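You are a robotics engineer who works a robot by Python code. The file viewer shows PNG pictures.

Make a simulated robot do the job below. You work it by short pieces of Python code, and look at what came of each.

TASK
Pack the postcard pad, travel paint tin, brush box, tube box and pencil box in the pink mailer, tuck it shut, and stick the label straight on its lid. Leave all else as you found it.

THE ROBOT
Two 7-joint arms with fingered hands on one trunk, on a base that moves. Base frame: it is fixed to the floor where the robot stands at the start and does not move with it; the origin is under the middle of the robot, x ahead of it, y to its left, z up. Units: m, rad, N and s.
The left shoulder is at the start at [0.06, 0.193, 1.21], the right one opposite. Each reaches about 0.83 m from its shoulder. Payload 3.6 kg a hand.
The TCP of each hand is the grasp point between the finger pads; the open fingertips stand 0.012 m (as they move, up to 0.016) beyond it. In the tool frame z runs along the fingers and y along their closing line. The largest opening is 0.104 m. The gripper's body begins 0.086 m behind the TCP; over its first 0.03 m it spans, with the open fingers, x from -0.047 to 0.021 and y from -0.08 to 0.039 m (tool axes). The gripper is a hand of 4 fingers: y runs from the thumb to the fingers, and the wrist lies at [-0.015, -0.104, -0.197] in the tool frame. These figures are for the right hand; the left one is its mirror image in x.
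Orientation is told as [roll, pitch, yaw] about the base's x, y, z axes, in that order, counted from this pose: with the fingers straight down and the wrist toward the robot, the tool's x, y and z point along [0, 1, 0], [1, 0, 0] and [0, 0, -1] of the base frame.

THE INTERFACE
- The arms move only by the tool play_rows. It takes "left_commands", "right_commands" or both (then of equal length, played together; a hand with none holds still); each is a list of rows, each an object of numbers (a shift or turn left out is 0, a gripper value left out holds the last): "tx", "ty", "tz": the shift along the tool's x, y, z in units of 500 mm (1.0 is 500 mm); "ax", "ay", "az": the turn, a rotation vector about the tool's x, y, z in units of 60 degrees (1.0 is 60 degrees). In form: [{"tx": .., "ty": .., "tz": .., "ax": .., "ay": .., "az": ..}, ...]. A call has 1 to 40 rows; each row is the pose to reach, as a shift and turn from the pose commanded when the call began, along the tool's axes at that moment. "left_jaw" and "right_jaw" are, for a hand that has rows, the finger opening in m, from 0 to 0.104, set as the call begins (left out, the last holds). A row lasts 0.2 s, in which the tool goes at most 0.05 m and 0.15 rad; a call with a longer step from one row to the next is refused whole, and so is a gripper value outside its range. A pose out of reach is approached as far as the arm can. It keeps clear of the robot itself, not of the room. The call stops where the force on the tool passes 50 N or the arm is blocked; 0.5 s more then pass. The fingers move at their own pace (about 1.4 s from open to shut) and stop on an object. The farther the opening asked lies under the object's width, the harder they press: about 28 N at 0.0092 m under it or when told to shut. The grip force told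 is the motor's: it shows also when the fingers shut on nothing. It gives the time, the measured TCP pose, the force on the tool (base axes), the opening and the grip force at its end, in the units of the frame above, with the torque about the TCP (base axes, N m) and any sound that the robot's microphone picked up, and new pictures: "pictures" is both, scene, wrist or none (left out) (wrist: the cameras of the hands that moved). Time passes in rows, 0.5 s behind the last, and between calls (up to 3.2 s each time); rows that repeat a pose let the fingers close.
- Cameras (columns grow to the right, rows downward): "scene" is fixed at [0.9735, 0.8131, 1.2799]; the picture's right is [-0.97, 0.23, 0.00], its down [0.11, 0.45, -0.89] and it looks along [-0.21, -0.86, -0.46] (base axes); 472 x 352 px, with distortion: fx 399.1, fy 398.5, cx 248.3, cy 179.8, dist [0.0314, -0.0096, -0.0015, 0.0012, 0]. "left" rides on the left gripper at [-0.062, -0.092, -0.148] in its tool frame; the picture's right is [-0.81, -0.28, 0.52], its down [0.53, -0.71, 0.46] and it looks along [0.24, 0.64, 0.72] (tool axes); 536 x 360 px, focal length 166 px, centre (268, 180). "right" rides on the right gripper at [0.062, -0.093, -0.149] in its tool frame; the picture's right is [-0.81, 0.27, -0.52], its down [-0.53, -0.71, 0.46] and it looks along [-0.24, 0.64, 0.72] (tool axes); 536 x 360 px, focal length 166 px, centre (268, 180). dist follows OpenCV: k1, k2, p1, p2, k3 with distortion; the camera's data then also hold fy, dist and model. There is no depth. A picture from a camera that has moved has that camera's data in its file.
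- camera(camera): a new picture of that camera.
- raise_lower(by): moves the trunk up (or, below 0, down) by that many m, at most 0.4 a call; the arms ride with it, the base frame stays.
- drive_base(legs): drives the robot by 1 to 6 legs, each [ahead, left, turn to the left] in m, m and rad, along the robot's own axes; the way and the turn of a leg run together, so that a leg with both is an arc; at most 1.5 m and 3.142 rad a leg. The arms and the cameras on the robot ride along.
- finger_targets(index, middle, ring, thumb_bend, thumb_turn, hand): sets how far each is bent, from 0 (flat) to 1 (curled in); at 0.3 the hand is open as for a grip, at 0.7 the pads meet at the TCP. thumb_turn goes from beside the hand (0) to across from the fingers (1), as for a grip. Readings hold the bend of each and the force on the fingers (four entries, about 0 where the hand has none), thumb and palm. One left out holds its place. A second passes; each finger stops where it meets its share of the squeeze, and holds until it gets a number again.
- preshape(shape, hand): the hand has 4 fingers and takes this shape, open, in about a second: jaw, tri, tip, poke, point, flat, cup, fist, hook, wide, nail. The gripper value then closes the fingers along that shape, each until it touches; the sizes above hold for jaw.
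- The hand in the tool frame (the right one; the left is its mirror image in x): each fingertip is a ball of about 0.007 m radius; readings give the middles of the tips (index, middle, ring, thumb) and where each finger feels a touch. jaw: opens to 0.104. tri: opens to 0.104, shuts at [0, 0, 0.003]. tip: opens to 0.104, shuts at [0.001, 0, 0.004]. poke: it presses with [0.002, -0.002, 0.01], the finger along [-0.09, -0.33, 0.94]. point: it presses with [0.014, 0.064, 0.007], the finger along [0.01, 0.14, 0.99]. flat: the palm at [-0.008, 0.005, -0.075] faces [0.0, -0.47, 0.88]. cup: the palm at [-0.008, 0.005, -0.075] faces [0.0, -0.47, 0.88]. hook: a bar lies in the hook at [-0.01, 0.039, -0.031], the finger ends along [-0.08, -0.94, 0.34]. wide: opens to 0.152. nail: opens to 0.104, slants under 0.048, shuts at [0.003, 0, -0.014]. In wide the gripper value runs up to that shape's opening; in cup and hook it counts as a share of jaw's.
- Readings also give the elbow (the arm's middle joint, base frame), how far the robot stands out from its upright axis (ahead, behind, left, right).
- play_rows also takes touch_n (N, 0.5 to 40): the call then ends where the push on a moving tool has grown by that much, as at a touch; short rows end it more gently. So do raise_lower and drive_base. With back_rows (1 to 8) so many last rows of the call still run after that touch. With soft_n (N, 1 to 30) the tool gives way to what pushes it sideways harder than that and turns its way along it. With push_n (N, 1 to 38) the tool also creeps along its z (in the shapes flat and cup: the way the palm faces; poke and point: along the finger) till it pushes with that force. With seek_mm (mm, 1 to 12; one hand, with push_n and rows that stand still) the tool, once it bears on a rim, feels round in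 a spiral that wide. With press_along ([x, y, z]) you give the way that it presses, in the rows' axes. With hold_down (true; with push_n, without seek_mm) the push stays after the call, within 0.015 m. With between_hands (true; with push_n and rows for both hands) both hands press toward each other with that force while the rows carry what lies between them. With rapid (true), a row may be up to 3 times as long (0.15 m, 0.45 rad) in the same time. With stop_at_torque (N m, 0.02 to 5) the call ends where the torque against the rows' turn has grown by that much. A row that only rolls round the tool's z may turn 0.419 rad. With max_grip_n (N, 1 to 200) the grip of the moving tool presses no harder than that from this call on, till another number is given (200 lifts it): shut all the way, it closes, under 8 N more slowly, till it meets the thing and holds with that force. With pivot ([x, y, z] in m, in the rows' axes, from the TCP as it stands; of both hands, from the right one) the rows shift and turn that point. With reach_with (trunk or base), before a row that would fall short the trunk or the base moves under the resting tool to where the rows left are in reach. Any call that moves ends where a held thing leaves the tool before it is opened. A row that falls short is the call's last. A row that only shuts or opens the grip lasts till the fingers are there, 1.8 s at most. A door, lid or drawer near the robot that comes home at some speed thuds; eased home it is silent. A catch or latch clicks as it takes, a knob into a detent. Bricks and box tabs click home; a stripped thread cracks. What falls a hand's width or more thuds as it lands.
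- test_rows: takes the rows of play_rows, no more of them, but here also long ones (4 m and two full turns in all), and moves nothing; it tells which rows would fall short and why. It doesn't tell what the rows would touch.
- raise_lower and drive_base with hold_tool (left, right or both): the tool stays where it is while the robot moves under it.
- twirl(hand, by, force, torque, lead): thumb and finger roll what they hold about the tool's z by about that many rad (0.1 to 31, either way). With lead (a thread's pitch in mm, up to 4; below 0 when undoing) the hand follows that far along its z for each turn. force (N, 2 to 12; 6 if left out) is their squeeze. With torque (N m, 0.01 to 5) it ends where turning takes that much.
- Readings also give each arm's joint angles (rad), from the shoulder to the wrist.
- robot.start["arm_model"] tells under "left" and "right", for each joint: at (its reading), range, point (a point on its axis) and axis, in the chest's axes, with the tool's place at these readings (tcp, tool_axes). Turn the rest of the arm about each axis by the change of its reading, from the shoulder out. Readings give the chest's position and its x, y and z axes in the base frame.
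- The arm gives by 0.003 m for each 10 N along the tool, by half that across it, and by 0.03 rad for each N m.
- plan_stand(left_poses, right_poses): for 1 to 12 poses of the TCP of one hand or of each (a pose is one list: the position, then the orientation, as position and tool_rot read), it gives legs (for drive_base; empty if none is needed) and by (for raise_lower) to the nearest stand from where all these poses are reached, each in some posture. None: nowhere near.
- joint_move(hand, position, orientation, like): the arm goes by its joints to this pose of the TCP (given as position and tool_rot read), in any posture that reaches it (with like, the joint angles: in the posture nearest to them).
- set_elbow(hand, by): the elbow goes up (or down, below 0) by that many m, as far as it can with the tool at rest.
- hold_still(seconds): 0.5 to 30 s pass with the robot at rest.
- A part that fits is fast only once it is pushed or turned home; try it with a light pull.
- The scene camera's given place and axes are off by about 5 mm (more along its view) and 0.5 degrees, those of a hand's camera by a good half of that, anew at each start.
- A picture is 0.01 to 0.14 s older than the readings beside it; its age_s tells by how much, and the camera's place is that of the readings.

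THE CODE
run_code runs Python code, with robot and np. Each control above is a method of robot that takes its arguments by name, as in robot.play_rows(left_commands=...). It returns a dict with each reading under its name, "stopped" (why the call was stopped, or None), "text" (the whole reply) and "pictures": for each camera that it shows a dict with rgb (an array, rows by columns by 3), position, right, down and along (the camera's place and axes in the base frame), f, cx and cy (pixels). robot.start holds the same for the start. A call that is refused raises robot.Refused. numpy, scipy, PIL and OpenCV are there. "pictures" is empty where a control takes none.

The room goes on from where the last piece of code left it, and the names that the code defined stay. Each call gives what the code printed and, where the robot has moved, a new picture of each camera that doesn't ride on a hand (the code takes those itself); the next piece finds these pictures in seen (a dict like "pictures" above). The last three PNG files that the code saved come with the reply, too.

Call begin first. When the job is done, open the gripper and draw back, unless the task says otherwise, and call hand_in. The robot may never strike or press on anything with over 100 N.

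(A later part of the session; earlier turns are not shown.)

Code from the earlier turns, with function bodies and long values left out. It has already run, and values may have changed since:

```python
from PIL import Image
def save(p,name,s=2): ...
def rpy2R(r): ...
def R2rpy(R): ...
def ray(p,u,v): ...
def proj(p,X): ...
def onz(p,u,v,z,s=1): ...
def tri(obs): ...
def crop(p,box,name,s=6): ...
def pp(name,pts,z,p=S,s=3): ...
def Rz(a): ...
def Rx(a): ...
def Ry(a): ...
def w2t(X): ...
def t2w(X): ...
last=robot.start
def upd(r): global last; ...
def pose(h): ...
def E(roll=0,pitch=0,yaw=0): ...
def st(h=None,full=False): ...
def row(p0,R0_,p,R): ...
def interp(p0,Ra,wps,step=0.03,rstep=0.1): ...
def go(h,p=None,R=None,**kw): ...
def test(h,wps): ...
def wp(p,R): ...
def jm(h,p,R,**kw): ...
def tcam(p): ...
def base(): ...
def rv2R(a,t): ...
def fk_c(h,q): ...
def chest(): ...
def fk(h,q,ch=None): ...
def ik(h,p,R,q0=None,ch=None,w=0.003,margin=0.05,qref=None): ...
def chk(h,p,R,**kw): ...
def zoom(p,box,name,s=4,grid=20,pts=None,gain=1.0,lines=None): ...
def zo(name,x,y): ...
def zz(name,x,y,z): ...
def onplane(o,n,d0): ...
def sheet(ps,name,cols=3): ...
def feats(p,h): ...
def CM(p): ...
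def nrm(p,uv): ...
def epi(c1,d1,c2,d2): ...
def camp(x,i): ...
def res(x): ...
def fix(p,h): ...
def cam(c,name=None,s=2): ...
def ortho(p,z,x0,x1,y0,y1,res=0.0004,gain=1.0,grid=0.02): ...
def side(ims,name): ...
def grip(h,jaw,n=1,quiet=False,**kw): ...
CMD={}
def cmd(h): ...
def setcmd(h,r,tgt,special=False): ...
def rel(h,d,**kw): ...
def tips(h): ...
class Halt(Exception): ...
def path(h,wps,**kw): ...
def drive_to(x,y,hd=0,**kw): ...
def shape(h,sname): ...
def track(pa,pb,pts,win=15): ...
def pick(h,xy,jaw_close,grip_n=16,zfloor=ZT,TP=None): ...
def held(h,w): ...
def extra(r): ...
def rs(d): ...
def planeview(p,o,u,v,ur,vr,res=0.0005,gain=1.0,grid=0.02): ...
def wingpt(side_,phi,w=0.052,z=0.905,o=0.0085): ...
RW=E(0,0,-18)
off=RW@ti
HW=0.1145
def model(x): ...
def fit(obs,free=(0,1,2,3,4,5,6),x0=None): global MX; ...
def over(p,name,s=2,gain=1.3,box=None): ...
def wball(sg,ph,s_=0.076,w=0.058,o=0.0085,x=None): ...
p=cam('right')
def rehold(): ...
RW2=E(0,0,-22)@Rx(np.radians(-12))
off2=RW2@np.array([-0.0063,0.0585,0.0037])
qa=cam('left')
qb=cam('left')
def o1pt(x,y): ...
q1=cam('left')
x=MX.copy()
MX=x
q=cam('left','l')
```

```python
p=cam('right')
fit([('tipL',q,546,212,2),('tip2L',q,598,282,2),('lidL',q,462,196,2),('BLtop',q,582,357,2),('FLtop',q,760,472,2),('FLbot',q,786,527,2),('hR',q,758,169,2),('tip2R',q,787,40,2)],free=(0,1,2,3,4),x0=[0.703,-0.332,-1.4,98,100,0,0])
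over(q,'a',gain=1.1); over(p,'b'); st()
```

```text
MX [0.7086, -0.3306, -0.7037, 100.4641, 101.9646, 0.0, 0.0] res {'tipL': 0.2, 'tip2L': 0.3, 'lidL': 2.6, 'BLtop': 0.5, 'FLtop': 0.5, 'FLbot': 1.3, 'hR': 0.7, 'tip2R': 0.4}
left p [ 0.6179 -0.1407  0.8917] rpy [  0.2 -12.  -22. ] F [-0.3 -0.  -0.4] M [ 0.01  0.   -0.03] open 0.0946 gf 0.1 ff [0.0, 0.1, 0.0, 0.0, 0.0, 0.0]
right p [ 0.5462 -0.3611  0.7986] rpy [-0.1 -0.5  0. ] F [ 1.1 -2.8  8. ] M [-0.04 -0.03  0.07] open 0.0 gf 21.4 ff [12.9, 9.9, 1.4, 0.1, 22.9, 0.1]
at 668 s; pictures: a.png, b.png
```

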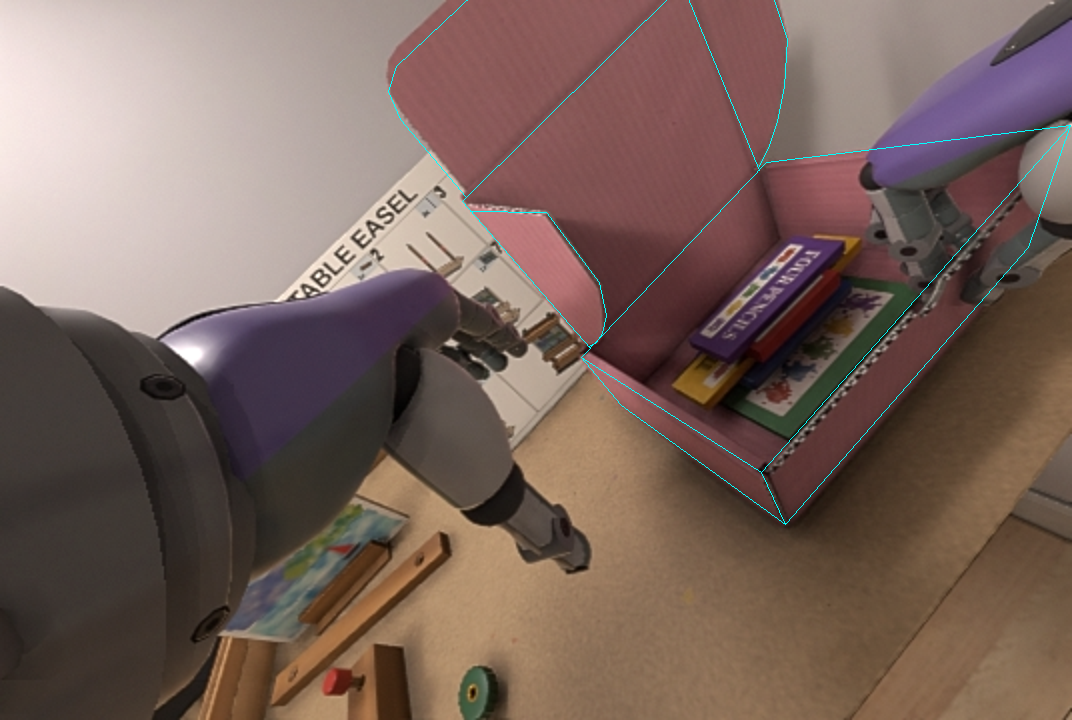

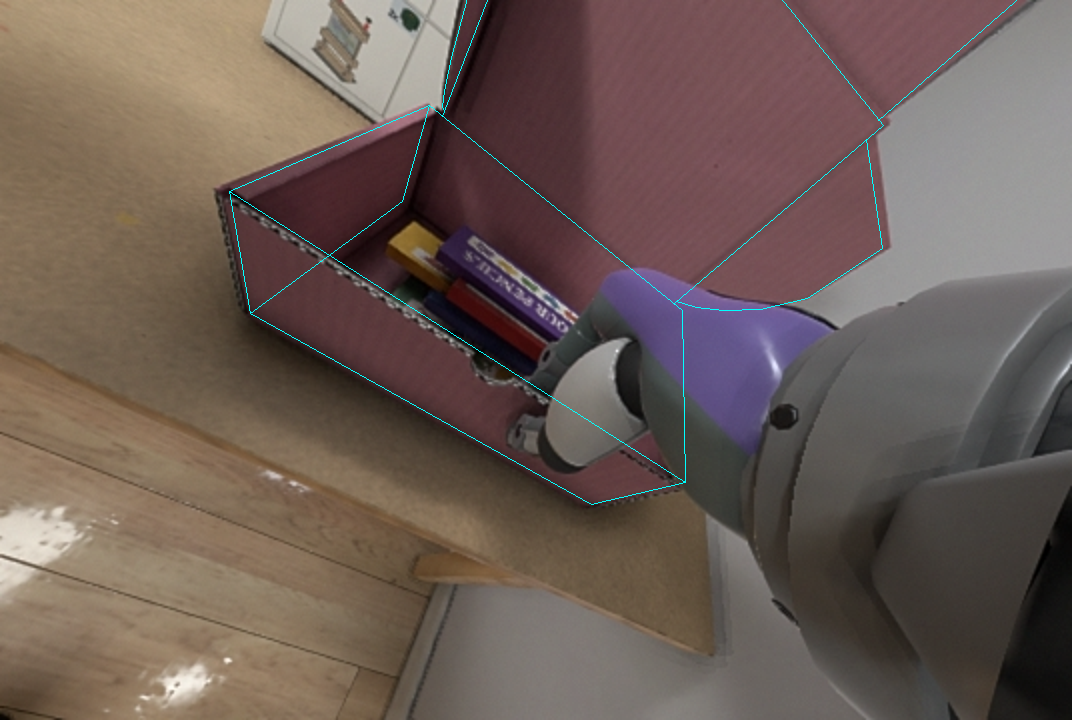

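```python
MX=np.array([0.7055,-0.3285,-1.2,100.4,102,0,0]); m=model(MX)
g=m['B'](-0.128,0.121,0.80); print(g)
RH=E(0,0,-91.2)
go('left',[0.58,-0.10,0.93],E(0,-5,-45),jaw=0.045,quiet=True)
chk('left',g,RH)
test('left',[(g+[0,0.02,0.09],RH),(g,RH)])
go('left',g+[0,0.01,0.08],RH,quiet=True)
go('left',g+[0,0,0.045],RH,step=0.01); st('left',True)
q=cam('left'); over(q,'a',gain=1.1); side([ortho(q,0.823,0.50,0.74,-0.40,-0.12)],'o1'); print(tips('left'))
```

```text
[ 0.5801 -0.2048  0.8   ]
left [ 0.58  -0.205  0.8  ] [  0.   0. -91.] q [ 1.43 -0.21 -1.35  0.83  1.36 -0.91 -0.74] err 0.000 0.001 elbow [0.429 0.128 1.054]
every row is in reach
left fingertips at the last pose, as now bent (base frame): [[0.425, -0.45, 0.796], [0.441, -0.457, 0.796], [0.455, -0.465, 0.799], [0.456, -0.4, 0.797]]
left p [ 0.5782 -0.2043  0.8443] rpy [  0.2  -0.1 -91.4] F [-0.3  0.1  0.8] M [0.01 0.   0.02] open 0.0443 gf 0.0 ff [0.0, 0.0, 0.1, 0.0, 0.0, 0.0]
left p [ 0.5782 -0.2043  0.8443] rpy [  0.2  -0.1 -91.4] F [-0.3  0.1  0.8] M [0.01 0.   0.02] open 0.0443 gf 0.0 ff [0.0, 0.0, 0.1, 0.0, 0.0, 0.0]
   q [1.635, -0.147, -1.595, 0.972, 1.611, -0.827, -0.607] elbow [0.457 0.149 1.102] tips [[-0.0059, 0.03, 0.0044], [0.0113, 0.0286, 0.0037], [0.0264, 0.0297, 0.0013], [0.0002, -0.0294, 0.0029]] bend [0.52, 0.53, 0.52, 0.53, 1.0]
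base [0.1123 0.0287] 0.034702147913848215 trunk [-0.439, 0.097] chest [0.1535 0.0291 1.217 ] out [0.543, 0.26, 0.26, 0.511]
[[ 0.5716 -0.2342  0.8399]
 [ 0.5888 -0.2332  0.8407]
 [ 0.6039 -0.2347  0.8431]
 [ 0.5791 -0.1749  0.8413]]
at 675 s; pictures: scene, a.png, o1.png
```

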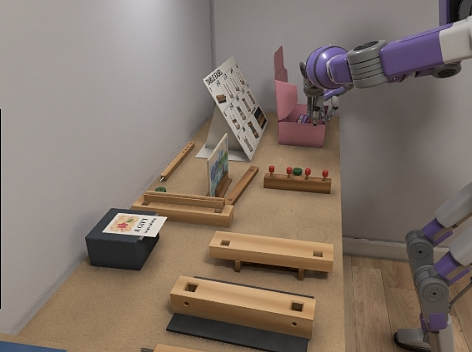

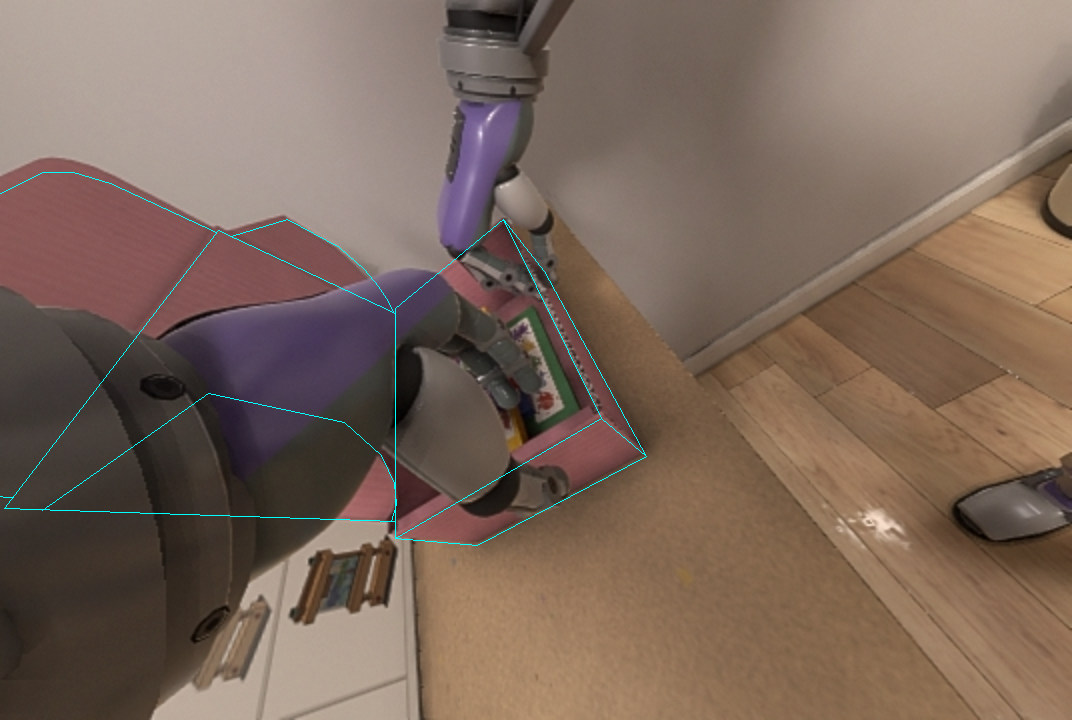

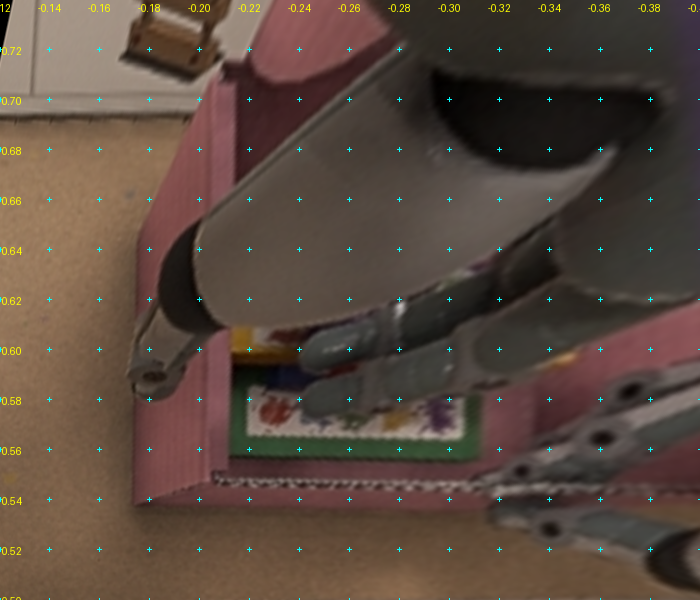

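```python
st('left',True); st('right',True)
pl=cam('left','l'); pr=cam('right','r'); ps=cam('scene','s')
print(MX)
```

```text
left p [ 0.5782 -0.2043  0.8443] rpy [  0.2  -0.1 -91.4] F [-0.3  0.1  0.8] M [0.01 0.   0.02] open 0.0443 gf 0.0 ff [0.0, 0.0, 0.1, 0.0, 0.0, 0.0]
   q [1.635, -0.147, -1.595, 0.972, 1.611, -0.827, -0.607] elbow [0.457 0.149 1.102] tips [[-0.0059, 0.03, 0.0044], [0.0113, 0.0286, 0.0037], [0.0264, 0.0297, 0.0013], [0.0002, -0.0294, 0.0029]] bend [0.52, 0.53, 0.52, 0.53, 1.0]
base [0.1123 0.0287] 0.034702147913848215 trunk [-0.439, 0.097] chest [0.1535 0.0291 1.217 ] out [0.543, 0.26, 0.26, 0.511]
right p [ 0.5462 -0.3606  0.7985] rpy [ 0.  -0.3  0.1] F [ 0.7 -1.9  7. ] M [-0.01  0.    0.11] open 0.0 gf 22.4 ff [12.6, 9.5, 3.0, 0.1, 23.1, 0.0]
   q [0.192, 0.906, 0.049, 1.864, 0.74, -0.92, 0.244] elbow [ 0.154 -0.412  1.014] tips [[0.0069, 0.003, 0.0047], [-0.0109, 0.0029, 0.0027], [-0.0269, 0.0037, -0.0006], [0.0015, -0.0091, 0.0017]] bend [0.7, 0.71, 0.71, 0.68, 1.0]
base [0.1123 0.0287] 0.034702147913848215 trunk [-0.439, 0.097] chest [0.1535 0.0291 1.217 ] out [0.543, 0.26, 0.26, 0.511]
[  0.7055  -0.3285  -1.2    100.4    102.       0.       0.    ]
at 675 s; pictures: l.png, r.png, s.png
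```

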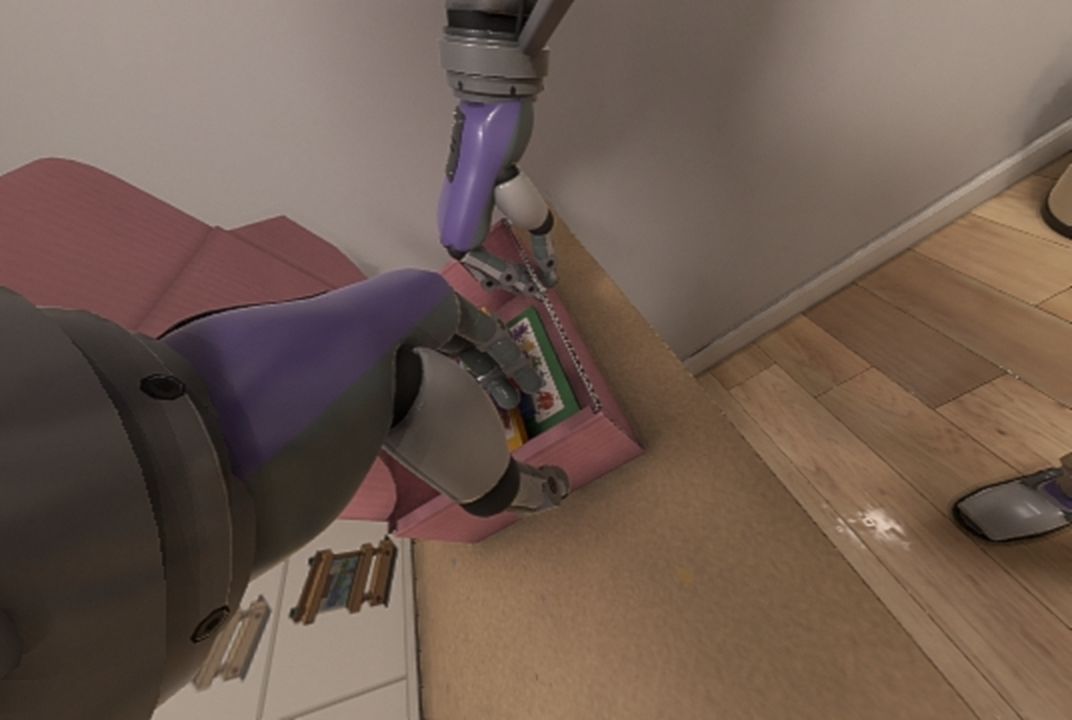

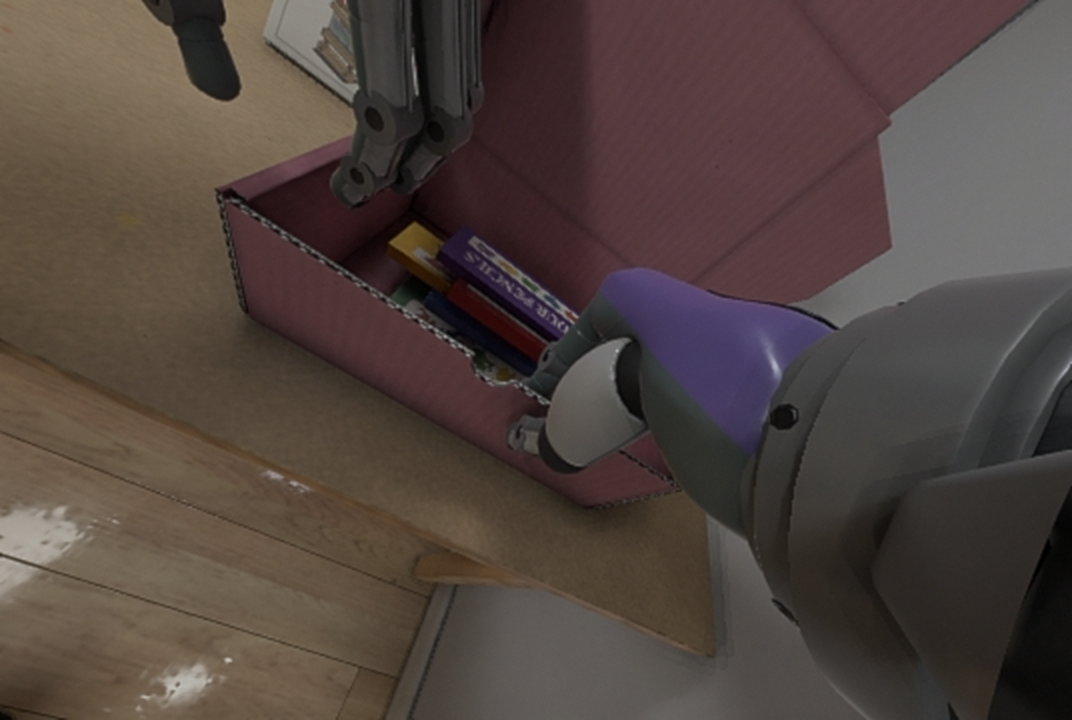

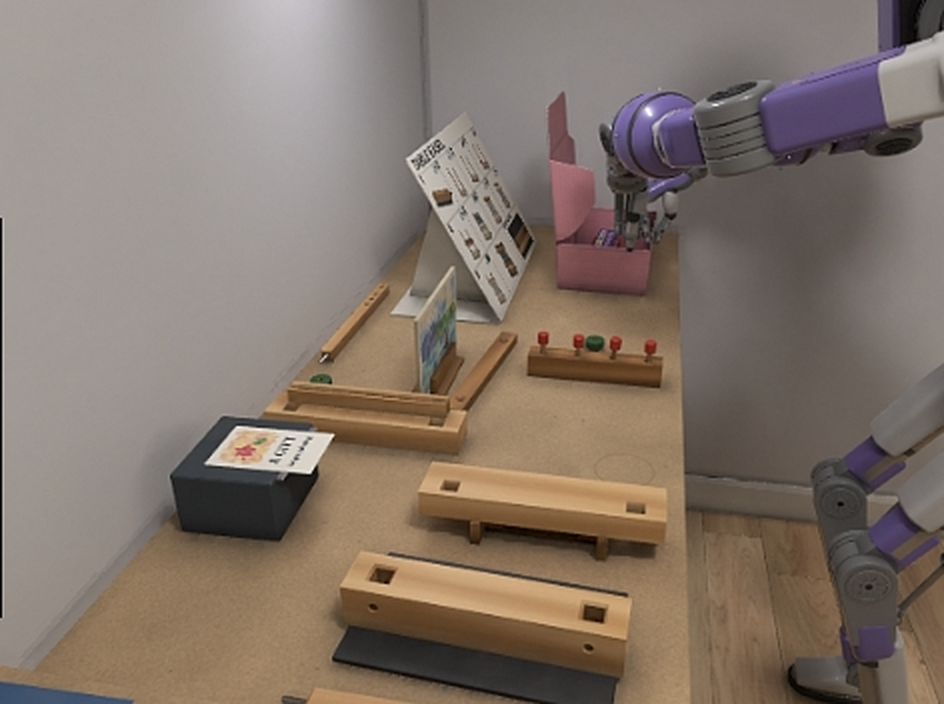

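```python
RH=E(0,0,-91.2)
go('left',[0.578,-0.207,0.842],RH,jaw=0.032,hold=3)
go('left',[0.578,-0.207,0.803],RH,touch_n=3)
pl=cam('left','l'); pr=cam('right','r')
```

```text
left p [ 0.5778 -0.2077  0.8424] rpy [ -0.2   0.  -91.1] F [ 0.   0.2 -0.1] M [-0.03  0.02  0.  ] open 0.0305 gf 0.0 ff [0.0, 0.0, 0.1, 0.0, 0.0, 0.0]
left p [ 0.5781 -0.2067  0.8023] rpy [ -0.3   0.  -91.1] F [0.9 0.3 0. ] M [-0.02 -0.02  0.02] open 0.032 gf 0.0 ff [0.0, 0.0, 0.1, 0.0, 0.0, 0.0]
at 678 s; pictures: scene, l.png, r.png
```

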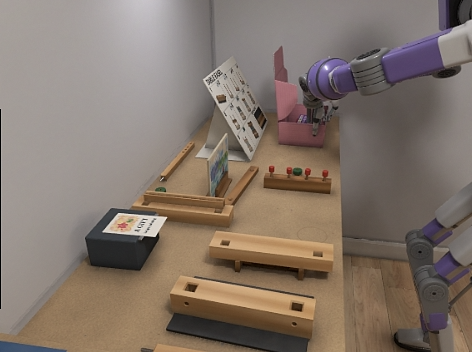

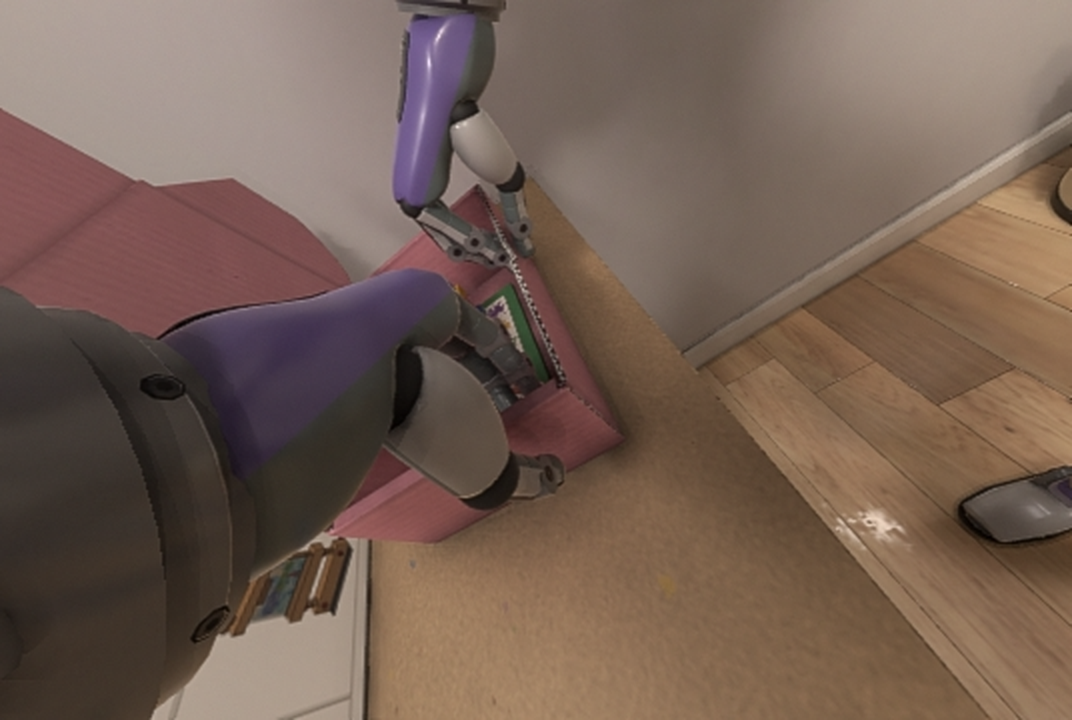

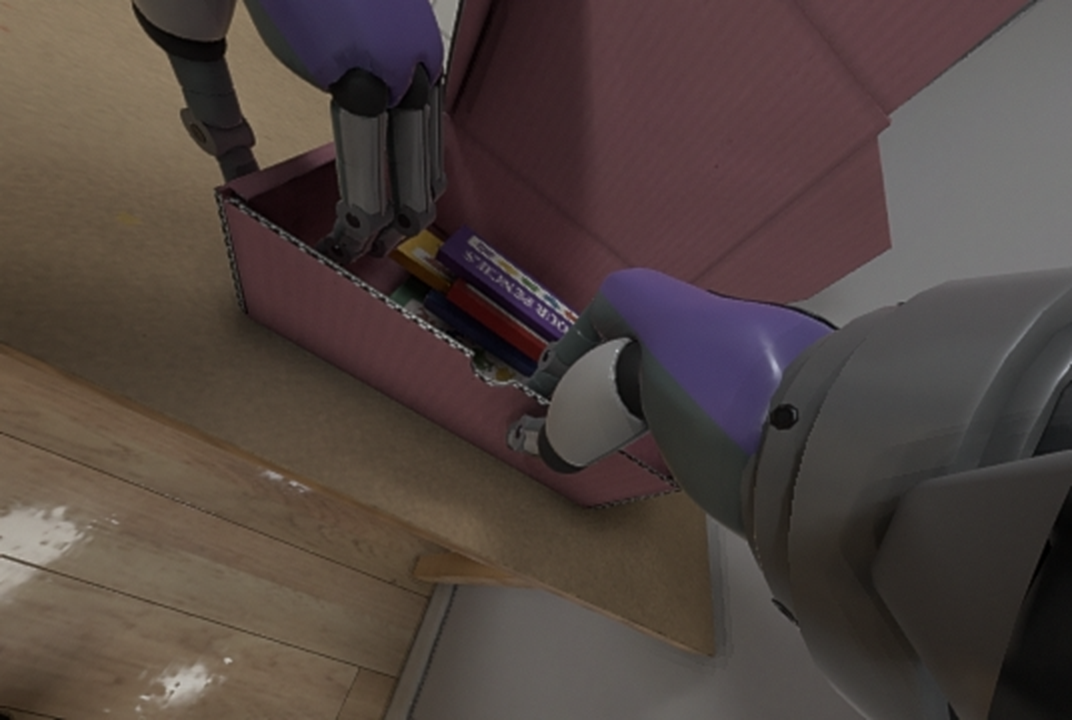

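```python
grip('left',0.0,n=4,max_grip_n=24)
r=grip('left',0.0,n=8,push_n=10,hold_down=True)
print(r['text'][:600])
grip('right',0.03,n=3)
CMD.clear()
st('left')
pr=cam('right','r')
```

```text
left p [ 0.5786 -0.2076  0.803 ] rpy [ -0.3  -0.2 -91.2] F [ 0.4 -2.6  1.1] M [-0.04  0.05 -0.02] open 0.0 gf 23.6 ff [17.0, 5.8, 2.9, 0.1, 23.2, 0.1]
   tips [[-0.0056, 0.0062, 0.0048], [0.0111, 0.0071, 0.0041], [0.0269, 0.0071, 0.001], [-0.0001, -0.0125, 0.0034]]
left p [ 0.5778 -0.2079  0.8022] rpy [ -0.2  -0.2 -91.1] F [0.5 0.  9.8] M [-0.02  0.02 -0.04] open 0.0 gf 24.5 ff [17.4, 5.9, 2.7, 0.0, 26.6, 0.0]
   tips [[-0.0071, 0.0061, 0.0048], [0.0111, 0.0071, 0.0041], [0.0269, 0.0071, 0.001], [-0.0001, -0.0125, 0.0034]]
clock: 682.3
left_position: [0.4396, -0.4288, 0.8022]
left_tool_rot: [-0.004, -0.004, -2.018]
left_force: [0.5, -0.2, 9.8]
left_mean force: [-0.21, 0.34, 9.2]
left_still pressing with: 10
left_moment: [-0.01, 0.03, -0.04]
left_opening: 0.0
left_finger_force: 24.5
left_shape: jaw
left_bend: [0.68, 0.7, 0.7, 0.66, 1.0]
left_finger forces: [17.4, 5.9, 2.7, 0.0, 26.6, 0.0]
left_fingertips: [[-0.0071, 0.0061, 0.0048], [0.0111, 0.0071, 0.0041], [0.0269, 0.0071, 0.001], [-0.0001, -0.0125, 0.0034]]
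left_touch: [[-0.0068, 0.0026, 0.0054], [0.0109, 0.0014, 0.0035], [0.0274, 0.0024, 0.0003], [0.0, -0.008
right p [ 0.5449 -0.3586  0.7927] rpy [ 0.1  0.1 -0.1] F [0.4 0.1 0.9] M [ 0.   -0.01 -0.07] open 0.0307 gf 0.1 ff [0.0, 0.0, 0.0, 0.1, 0.0, 0.1]
   tips [[0.0064, 0.0223, 0.0038], [-0.0104, 0.0232, 0.0035], [-0.0279, 0.0227, -0.0002], [0.0002, -0.0222, 0.0024]]
left p [ 0.578  -0.2079  0.8022] rpy [ -0.2  -0.2 -91.2] F [-0.7  0.2 10.2] M [-0.01  0.02  0.03] open 0.0 gf 23.9 ff [17.3, 6.0, 2.4, 0.0, 26.2, 0.0]
at 684 s; pictures: scene, r.png
```

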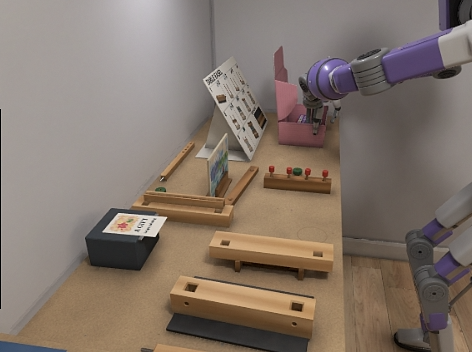

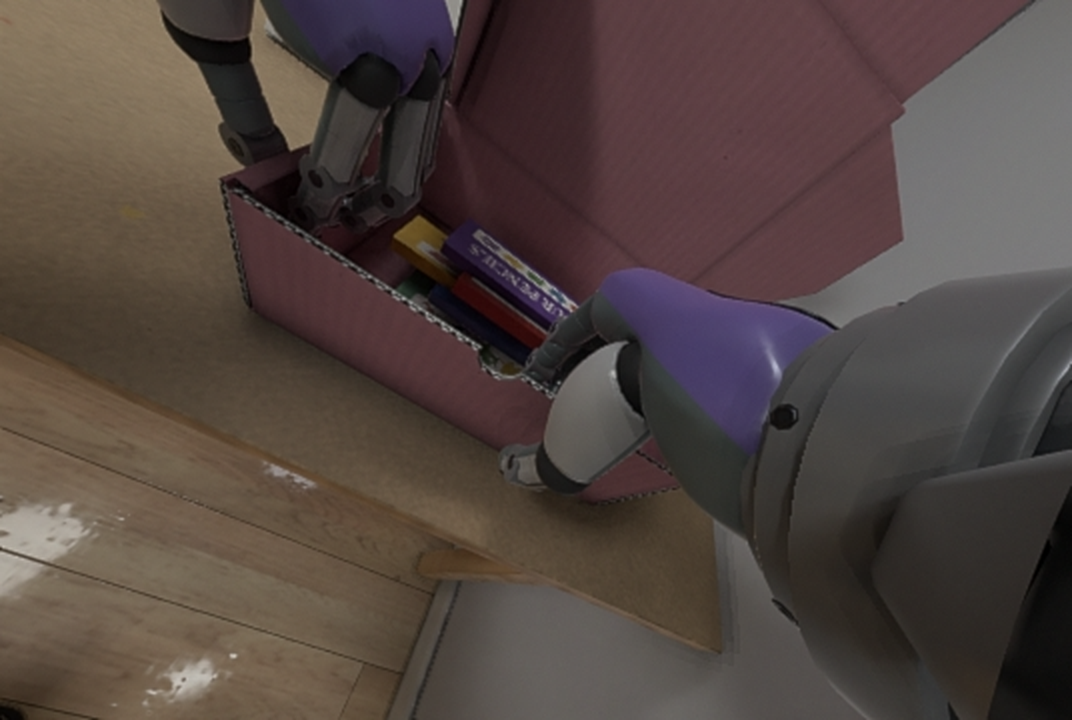

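```python
go('right',[0.545,-0.36,0.86],E(0,0,0))
names=[k for k,v in globals().items() if isinstance(v,np.ndarray) and v.shape==(3,3)]
print(names)
```

```text
right p [ 0.5456 -0.3618  0.8605] rpy [ 0.1  0.1 -0.1] F [-0.4  0.2  0.1] M [ 0.01  0.03 -0.01] open 0.0307 gf 0.0 ff [0.0, 0.0, 0.0, 0.1, 0.0, 0.1]
save (p, name, s=2)
rpy2R (r)
R2rpy (R)
ray (p, u, v)
proj (p, X)
onz (p, u, v, z, s=1)
tri (obs)
crop (p, box, name, s=6)
pp (name, pts, z, p={'position': array([0.9735, 0.8131, 1.2799]), 'right': array([-0.9727,  0.232 ,  0.    ]), 'down': array([ 0.1065,  0.4466, -0.8884]), 'along': array([-0.2061, -0.8641, -0.4591]), 'f': 399.1, 'cx': 248.3, 'cy': 179.8, 'fy': 398.5, 'dist': array([ 0.0314, -0.0096, -0.0015,  0.0012,  0.    ]), 'model': 'radial', 'age_s': 0.096, 'rgb': array([[[166, 158, 156],
        [166, 159, 156],
        [167, 160, 157],
        ...,
        [ 69,  59,  89],
        [ 69,  58,  89],
        [ 68,  58,  89]],

       [[167, 160, 157],
        [167, 160, 156],
        [168, 161, 157],
        ...,
        [ 68,  57,  89],
        [ 69,  58,  89],
        [ 68,  57,  89]],

       [[168, 161, 157],
        [167, 160, 156],
        [167, 160, 156],
        ...,
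        [ 68,  57,  89],
        [ 68,  57,  89],
        [ 69,  58,  91]],

       ...,

       [[ 57,  77, 104],
        [ 60,  79, 107],
        [ 59,  78, 105],
        ...,
        [ 89,  71,  54],
        [ 95,  77,  60],
        [101,  83,  64]],

       [[ 60,  79, 106],
        [ 61,  80, 107],
        [ 61,  80, 107],
        ...,
        [ 95,  77,  60],
        [ 93,  76,  59],
        [ 99,  80,  63]],

       [[ 62,  80, 107],
        [ 60,  79, 106],
        [ 61,  80, 107],
        ...,
        [ 85,  68,  51],
        [ 92,  75,  58],
        [ 97,  79,  62]]], shape=(352, 472, 3), dtype=uint8)}, s=3)
Rz (a)
Rx (a)
Ry (a)
w2t (X)
t2w (X)
upd (r)
pose (h)
E (roll=0, pitch=0, yaw=0)
st (h=None, full=False)
row (p0, R0_, p, R)
interp (p0, Ra, wps, step=0.03, rstep=0.1)
extra (r)
rel (h, d, **kw)
test (h, wps)
wp (p, R)
jm (h, p, R, **kw)
tcam (p)
cam (c, name=None, s=2)
base ()
drive_to (x, y, hd=0, **kw)
rv2R (a, t)
fk_c (h, q)
chest ()
fk (h, q, ch=None)
ik (h, p, R, q0=None, ch=None, w=0.003, margin=0.05, qref=None)
chk (h, p, R, **kw)
zo (name, x, y)
zz (name, x, y, z)
onplane (o, n, d0)
sheet (ps, name, cols=3)
feats (p, h)
CM (p)
nrm (p, uv)
epi (c1, d1, c2, d2)
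camp (x, i)
res (x)
fix (p, h)
side (ims, name)
shape (h, sname)
cmd (h)
setcmd (h, r, tgt, special=False)
tips (h)
_drive (x, y, hd=0, **kw)
_shape (h, sname)
track (pa, pb, pts, win=15)
pick (h, xy, jaw_close, grip_n=16, zfloor=0.74, TP=None)
held (h, w)
rs (d)
planeview (p, o, u, v, ur, vr, res=0.0005, gain=1.0, grid=0.02)
wingpt (side_, phi, w=0.052, z=0.905, o=0.0085)
rehold ()
o1pt (x, y)
f (p, z, x0, x1, y0, y1, res=0.0004, gain=1.0, grid=0.02)
['R0', 'RT', 'R', 'C', 'RG', 'RP', 'Rr_', 'RW', 'RW2', 'RH']
at 686 s; pictures: scene
```

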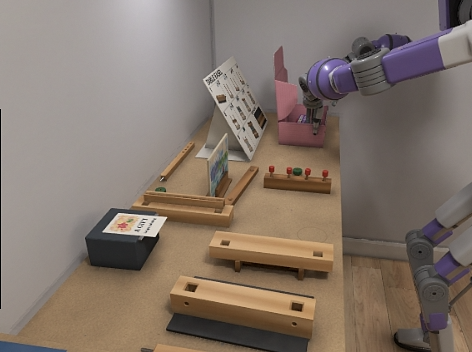

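```python
from scipy.spatial.transform import Rotation as Rot
def desc(R):
    M=R@E(0,0,0).T
    return np.round(Rot.from_matrix(M).as_euler('xyz',degrees=True),1)
for n in ['RW','RW2','RH']: print(n,desc(globals()[n]))
for ph in (0,30,60,90,114,135): print(ph,wball(-1,ph).round(4))
m=model(MX); print({k:v.round(3).tolist() for k,v in m['K'].items()})
```

```text
RW [  0.   0. -18.]
RW2 [ -0. -12. -22.]
RH [  0.    0.  -91.2]
0 [ 0.724  -0.5014  0.8967]
30 [ 0.6944 -0.4973  0.9022]
60 [ 0.6708 -0.4787  0.9066]
90 [ 0.6596 -0.4506  0.9087]
114 [ 0.6616 -0.4263  0.9084]
135 [ 0.6713 -0.4073  0.9067]
{'FLtop': [0.549, -0.2, 0.823], 'FLbot': [0.549, -0.2, 0.74], 'BLtop': [0.709, -0.204, 0.823], 'BLbot': [0.709, -0.204, 0.74], 'hL': [0.708, -0.214, 0.824], 'lidL': [0.736, -0.215, 0.975], 'rootL': [0.734, -0.215, 0.967], 'tipL': [0.658, -0.228, 0.954], 'tip2L': [0.649, -0.228, 0.903], 'flL': [0.748, -0.225, 1.045], 'FRtop': [0.544, -0.45, 0.823], 'FRbot': [0.544, -0.45, 0.74], 'BRtop': [0.704, -0.453, 0.823], 'BRbot': [0.704, -0.453, 0.74], 'hR': [0.703, -0.443, 0.824], 'lidR': [0.731, -0.444, 0.975], 'rootR': [0.729, -0.444, 0.967], 'tipR': [0.723, -0.517, 0.941], 'tip2R': [0.714, -0.517, 0.89], 'flR': [0.744, -0.433, 1.045], 'notch': [0.548, -0.325, 0.812]}
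at 686 s; pictures: none, as the robot has not moved
```

```python
IDX=np.array([0.006,0.038,0.004])
def rw(ph,yaw,pitch=0,s_=0.076,w=0.058,o=0.0085):
    R=E(0,pitch,yaw); return wball(-1,ph,s_,w,o)-R@IDX,R
for a in [(0,-12,0,0.16,0.058,0.02),(0,-12),(45,-18),(90,-25),(135,-40)]:
    chk('right',*rw(*a))
p,R=rw(0,-12,0,0.16,0.058,0.02)
path('right',[([0.56,-0.40,0.93],E(0,0,-8)),([0.62,-0.485,0.985],E(0,0,-12))],jaw=0.062)
st('right',True)
pr=cam('right','r'); over(pr,'r'); pl=cam('left','l'); over(pl,'l')
```

```text
right [ 0.712 -0.5    0.981] [  0.   0. -12.] q [ 1.29  0.83 -0.14  1.07  0.75 -1.32 -0.09] err 0.000 0.001 elbow [ 0.35  -0.392  1.089]
right [ 0.686 -0.499  0.901] [  0.   0. -12.] q [ 1.03  0.85 -0.1   1.15  0.81 -1.16 -0.06] err 0.000 0.001 elbow [ 0.311 -0.398  1.052]
right [ 0.643 -0.484  0.909] [  0.   0. -18.] q [ 0.78  0.96 -0.03  1.46  0.79 -1.2   0.24] err 0.000 0.000 elbow [ 0.26  -0.419  1.048]
right [ 0.623 -0.44   0.913] [  0.   0. -25.] q [ 0.67  0.95 -0.    1.71  0.65 -1.33  0.54] err 0.000 0.000 elbow [ 0.242 -0.417  1.036]
right [ 0.638 -0.387  0.911] [  0.   0. -40.] q [ 0.81  0.74 -0.11  1.77  0.33 -1.59  0.81] err 0.000 0.000 elbow [ 0.282 -0.373  1.002]
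right p [ 0.6193 -0.484   0.9849] rpy [  0.1   0.1 -12.1] F [0.2 0.8 0.4] M [ 0.02  0.01 -0.01] open 0.0598 gf 0.0 ff [0.1, 0.0, 0.0, 0.0, 0.0, 0.0]
right p [ 0.6193 -0.484   0.9849] rpy [  0.1   0.1 -12.1] F [0.2 0.8 0.4] M [ 0.02  0.01 -0.01] open 0.0598 gf 0.0 ff [0.1, 0.0, 0.0, 0.0, 0.0, 0.0]
   q [0.771, 1.187, -0.042, 1.562, 1.054, -1.241, 0.215] elbow [ 0.238 -0.452  1.108] tips [[0.0079, 0.038, 0.004], [-0.0108, 0.038, 0.0034], [-0.0281, 0.0387, 0.0004], [-0.0004, -0.0384, 0.0031]] bend [0.46, 0.46, 0.46, 0.49, 1.0]
base [0.1123 0.0287] 0.034702147913848215 trunk [-0.439, 0.097] chest [0.1538 0.0293 1.2149] out [0.579, 0.26, 0.26, 0.573]
at 688 s; pictures: scene, r.png, l.png
```

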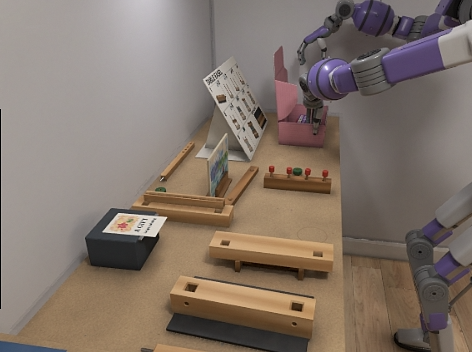

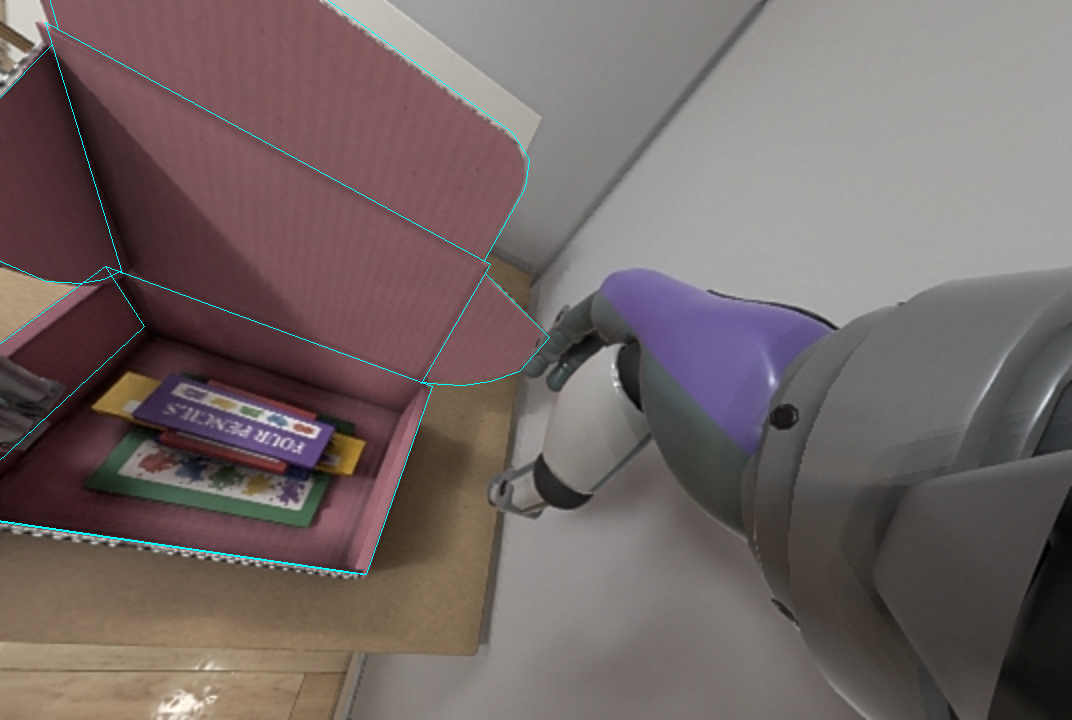

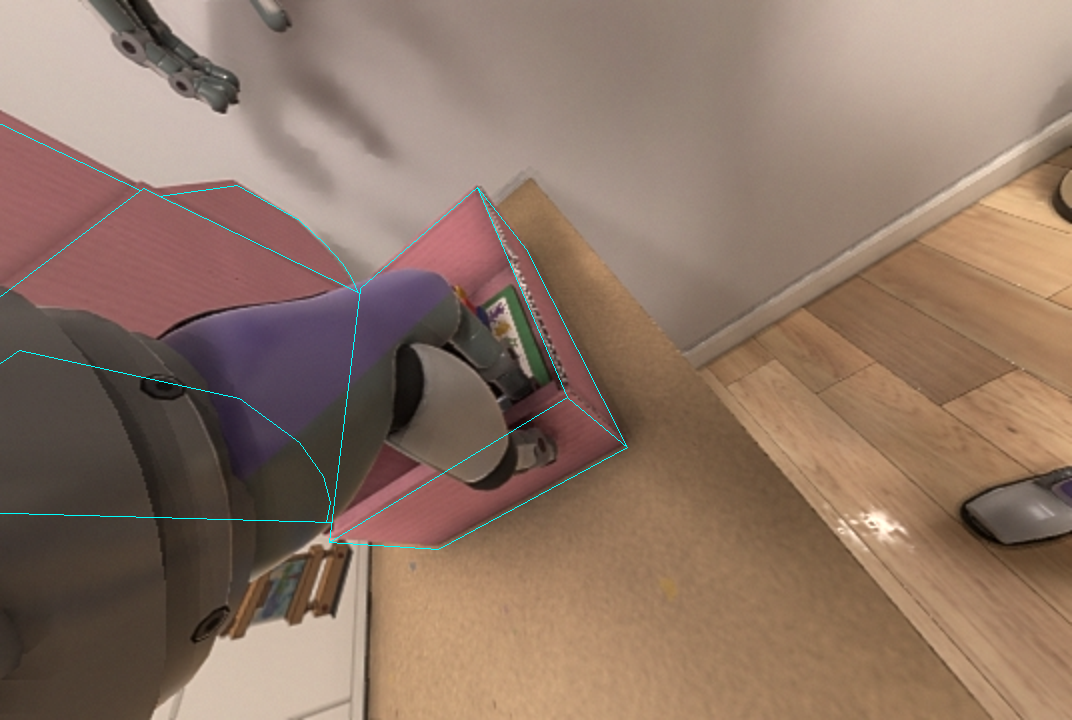

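```python
go('right',*rw(0,-12,0,0.16,0.058,0.022))
print(last.get('stands out'))
go('right',*rw(0,-12,0,0.076,0.058,0.018),touch_n=3)
st('right',True)
pl=cam('left','l0')
path('right',[rw(ph,-12-ph*0.14) for ph in (0,15,30,45,60)],step=0.008)
st('left')
pr=cam('right','r'); pl=cam('left','l')
```

```text
right p [ 0.7147 -0.5     0.9787] rpy [ -0.1  -0.1 -12.1] F [ 1.  -0.1  0.7] M [-0.02  0.01 -0.01] open 0.0598 gf 0.0 ff [0.1, 0.0, 0.0, 0.0, 0.0, 0.0]
[0.672, 0.26, 0.26, 0.579]
right p [ 0.694  -0.5005  0.8976] rpy [ -0.1  -0.1 -12.1] F [-0.5  0.6  0.2] M [0.   0.   0.02] open 0.0598 gf 0.0 ff [0.0, 0.0, 0.0, 0.1, 0.0, 0.0]
right p [ 0.694  -0.5005  0.8976] rpy [ -0.1  -0.1 -12.1] F [-0.5  0.6  0.2] M [0.   0.   0.02] open 0.0598 gf 0.0 ff [0.0, 0.0, 0.0, 0.1, 0.0, 0.0]
   q [1.094, 0.908, -0.269, 1.087, 0.894, -1.08, -0.024] elbow [ 0.313 -0.407  1.068] tips [[0.0079, 0.038, 0.004], [-0.0108, 0.038, 0.0034], [-0.0281, 0.0387, 0.0004], [-0.0004, -0.0384, 0.0031]] bend [0.46, 0.46, 0.46, 0.49, 1.0]
base [0.1123 0.0287] 0.034702147913848215 trunk [-0.439, 0.097] chest [0.1538 0.0293 1.2149] out [0.653, 0.26, 0.26, 0.578]
right p [ 0.6329 -0.4729  0.9119] rpy [ -0.5  -0.2 -20.4] F [ 2.4 -3.   0.5] M [ 0.01 -0.   -0.05] open 0.0613 gf 0.0 ff [2.8, 0.0, 0.1, 0.0, 0.0, 0.0]
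left p [ 0.5774 -0.208   0.8017] rpy [ -0.3  -0.1 -91.3] F [-1.1  0.   8.5] M [ 0.02  0.02 -0.1 ] open 0.0005 gf 23.5 ff [16.0, 6.6, 3.1, 0.1, 27.0, 0.0]
at 696 s; pictures: scene, l0.png, r.png, l.png
```

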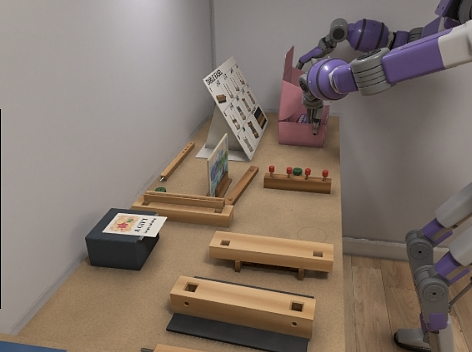

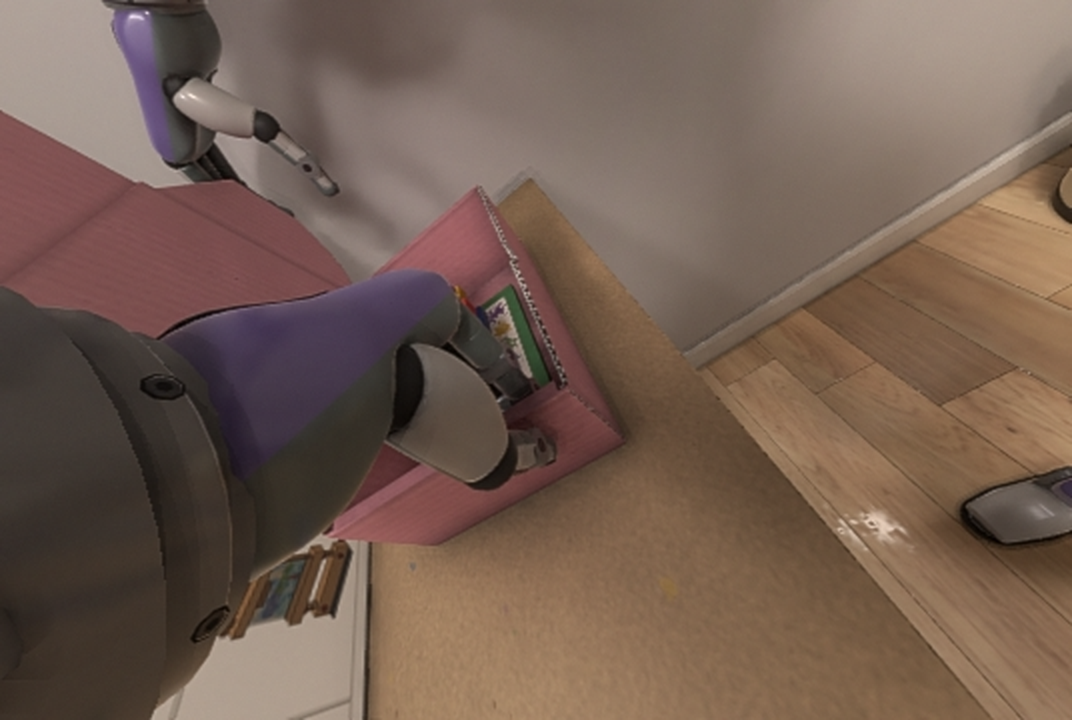

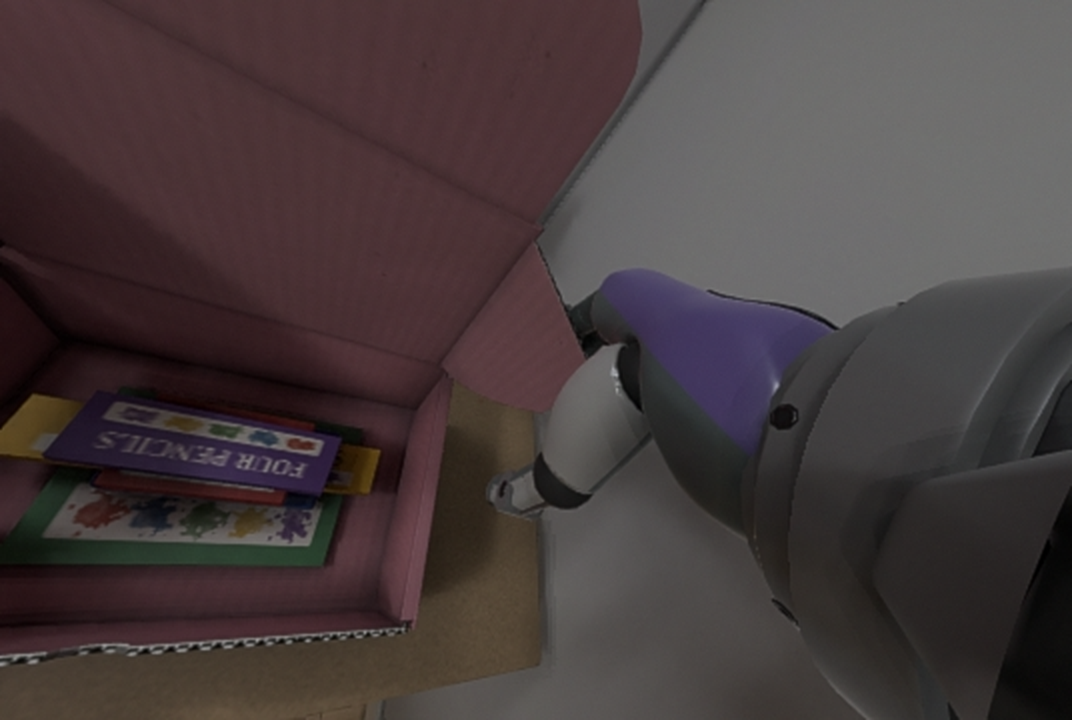

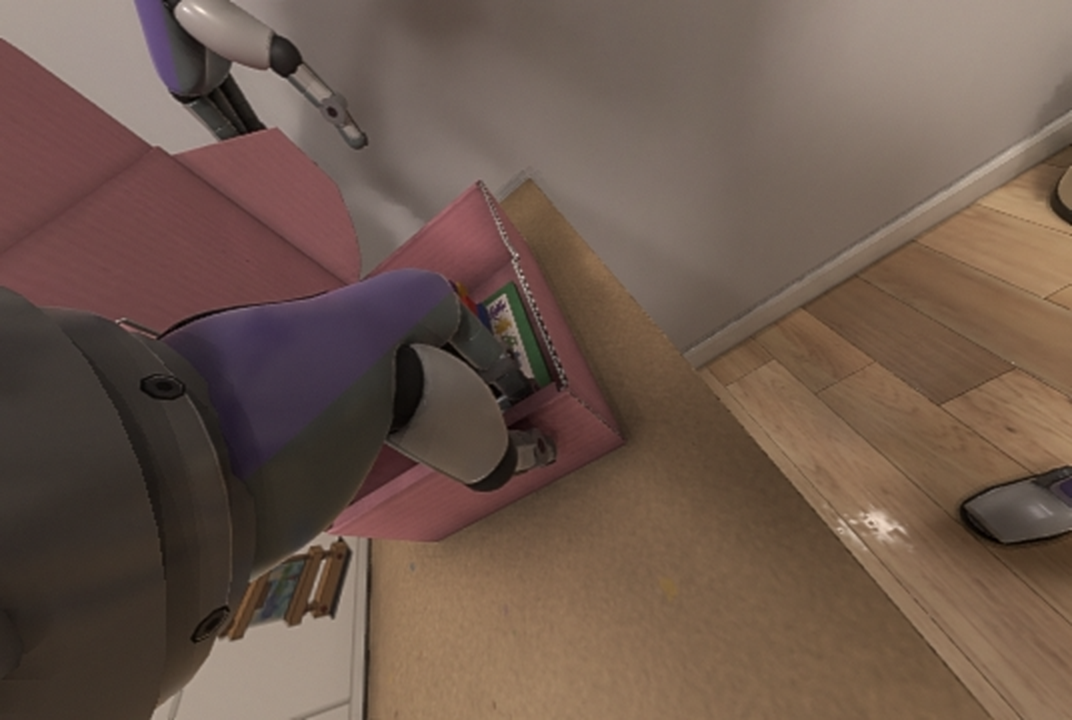

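```python
fit([('lidR',pr,541,228,2),('hR',pr,443,364,2),('FRtop',pr,413,628,2),('tip2R',pr,535,410,2),('lidR',pl,158,147,2),('tipR',pl,277,128,2),('tip2R',pl,340,197,2),('hR',pl,360,279,2),('FRtop',pl,481,181,2),('FLbot',pl,625,441,2)],free=(0,1,2,3,5))
over(pr,'r'); over(pl,'l')
print(tips('right').round(4))
m=model(MX)
for t in tips('right')[:3]:
    d=t-m['Ld'](0,-HW); print('s',d@m['es'],'w',np.hypot(d@m['en'],d@m['ey']),'ang',np.degrees(np.arctan2(d@m['en'],-d@m['ey'])))
```

```text
MX [0.7008, -0.3285, -1.6266, 90.6722, 102.0, 45.4487, 0.0] res {'lidR': 5.1, 'hR': 5.6, 'FRtop': 1.6, 'tip2R': 7.5, 'tipR': 2.4, 'FLbot': 3.0}
[[ 0.6707 -0.4805  0.9076]
 [ 0.665  -0.4969  0.9094]
 [ 0.6594 -0.5127  0.9119]
 [ 0.5966 -0.4596  0.9085]]
s 0.08375198235117107 w 0.04671864305425435 ang 34.87545678258711
s 0.08554704091643729 w 0.0635526742343959 ang 30.274791621277384
s 0.08793889298673649 w 0.0800298182958209 ang 27.683351004634336
at 696 s; pictures: r.png, l.png
```

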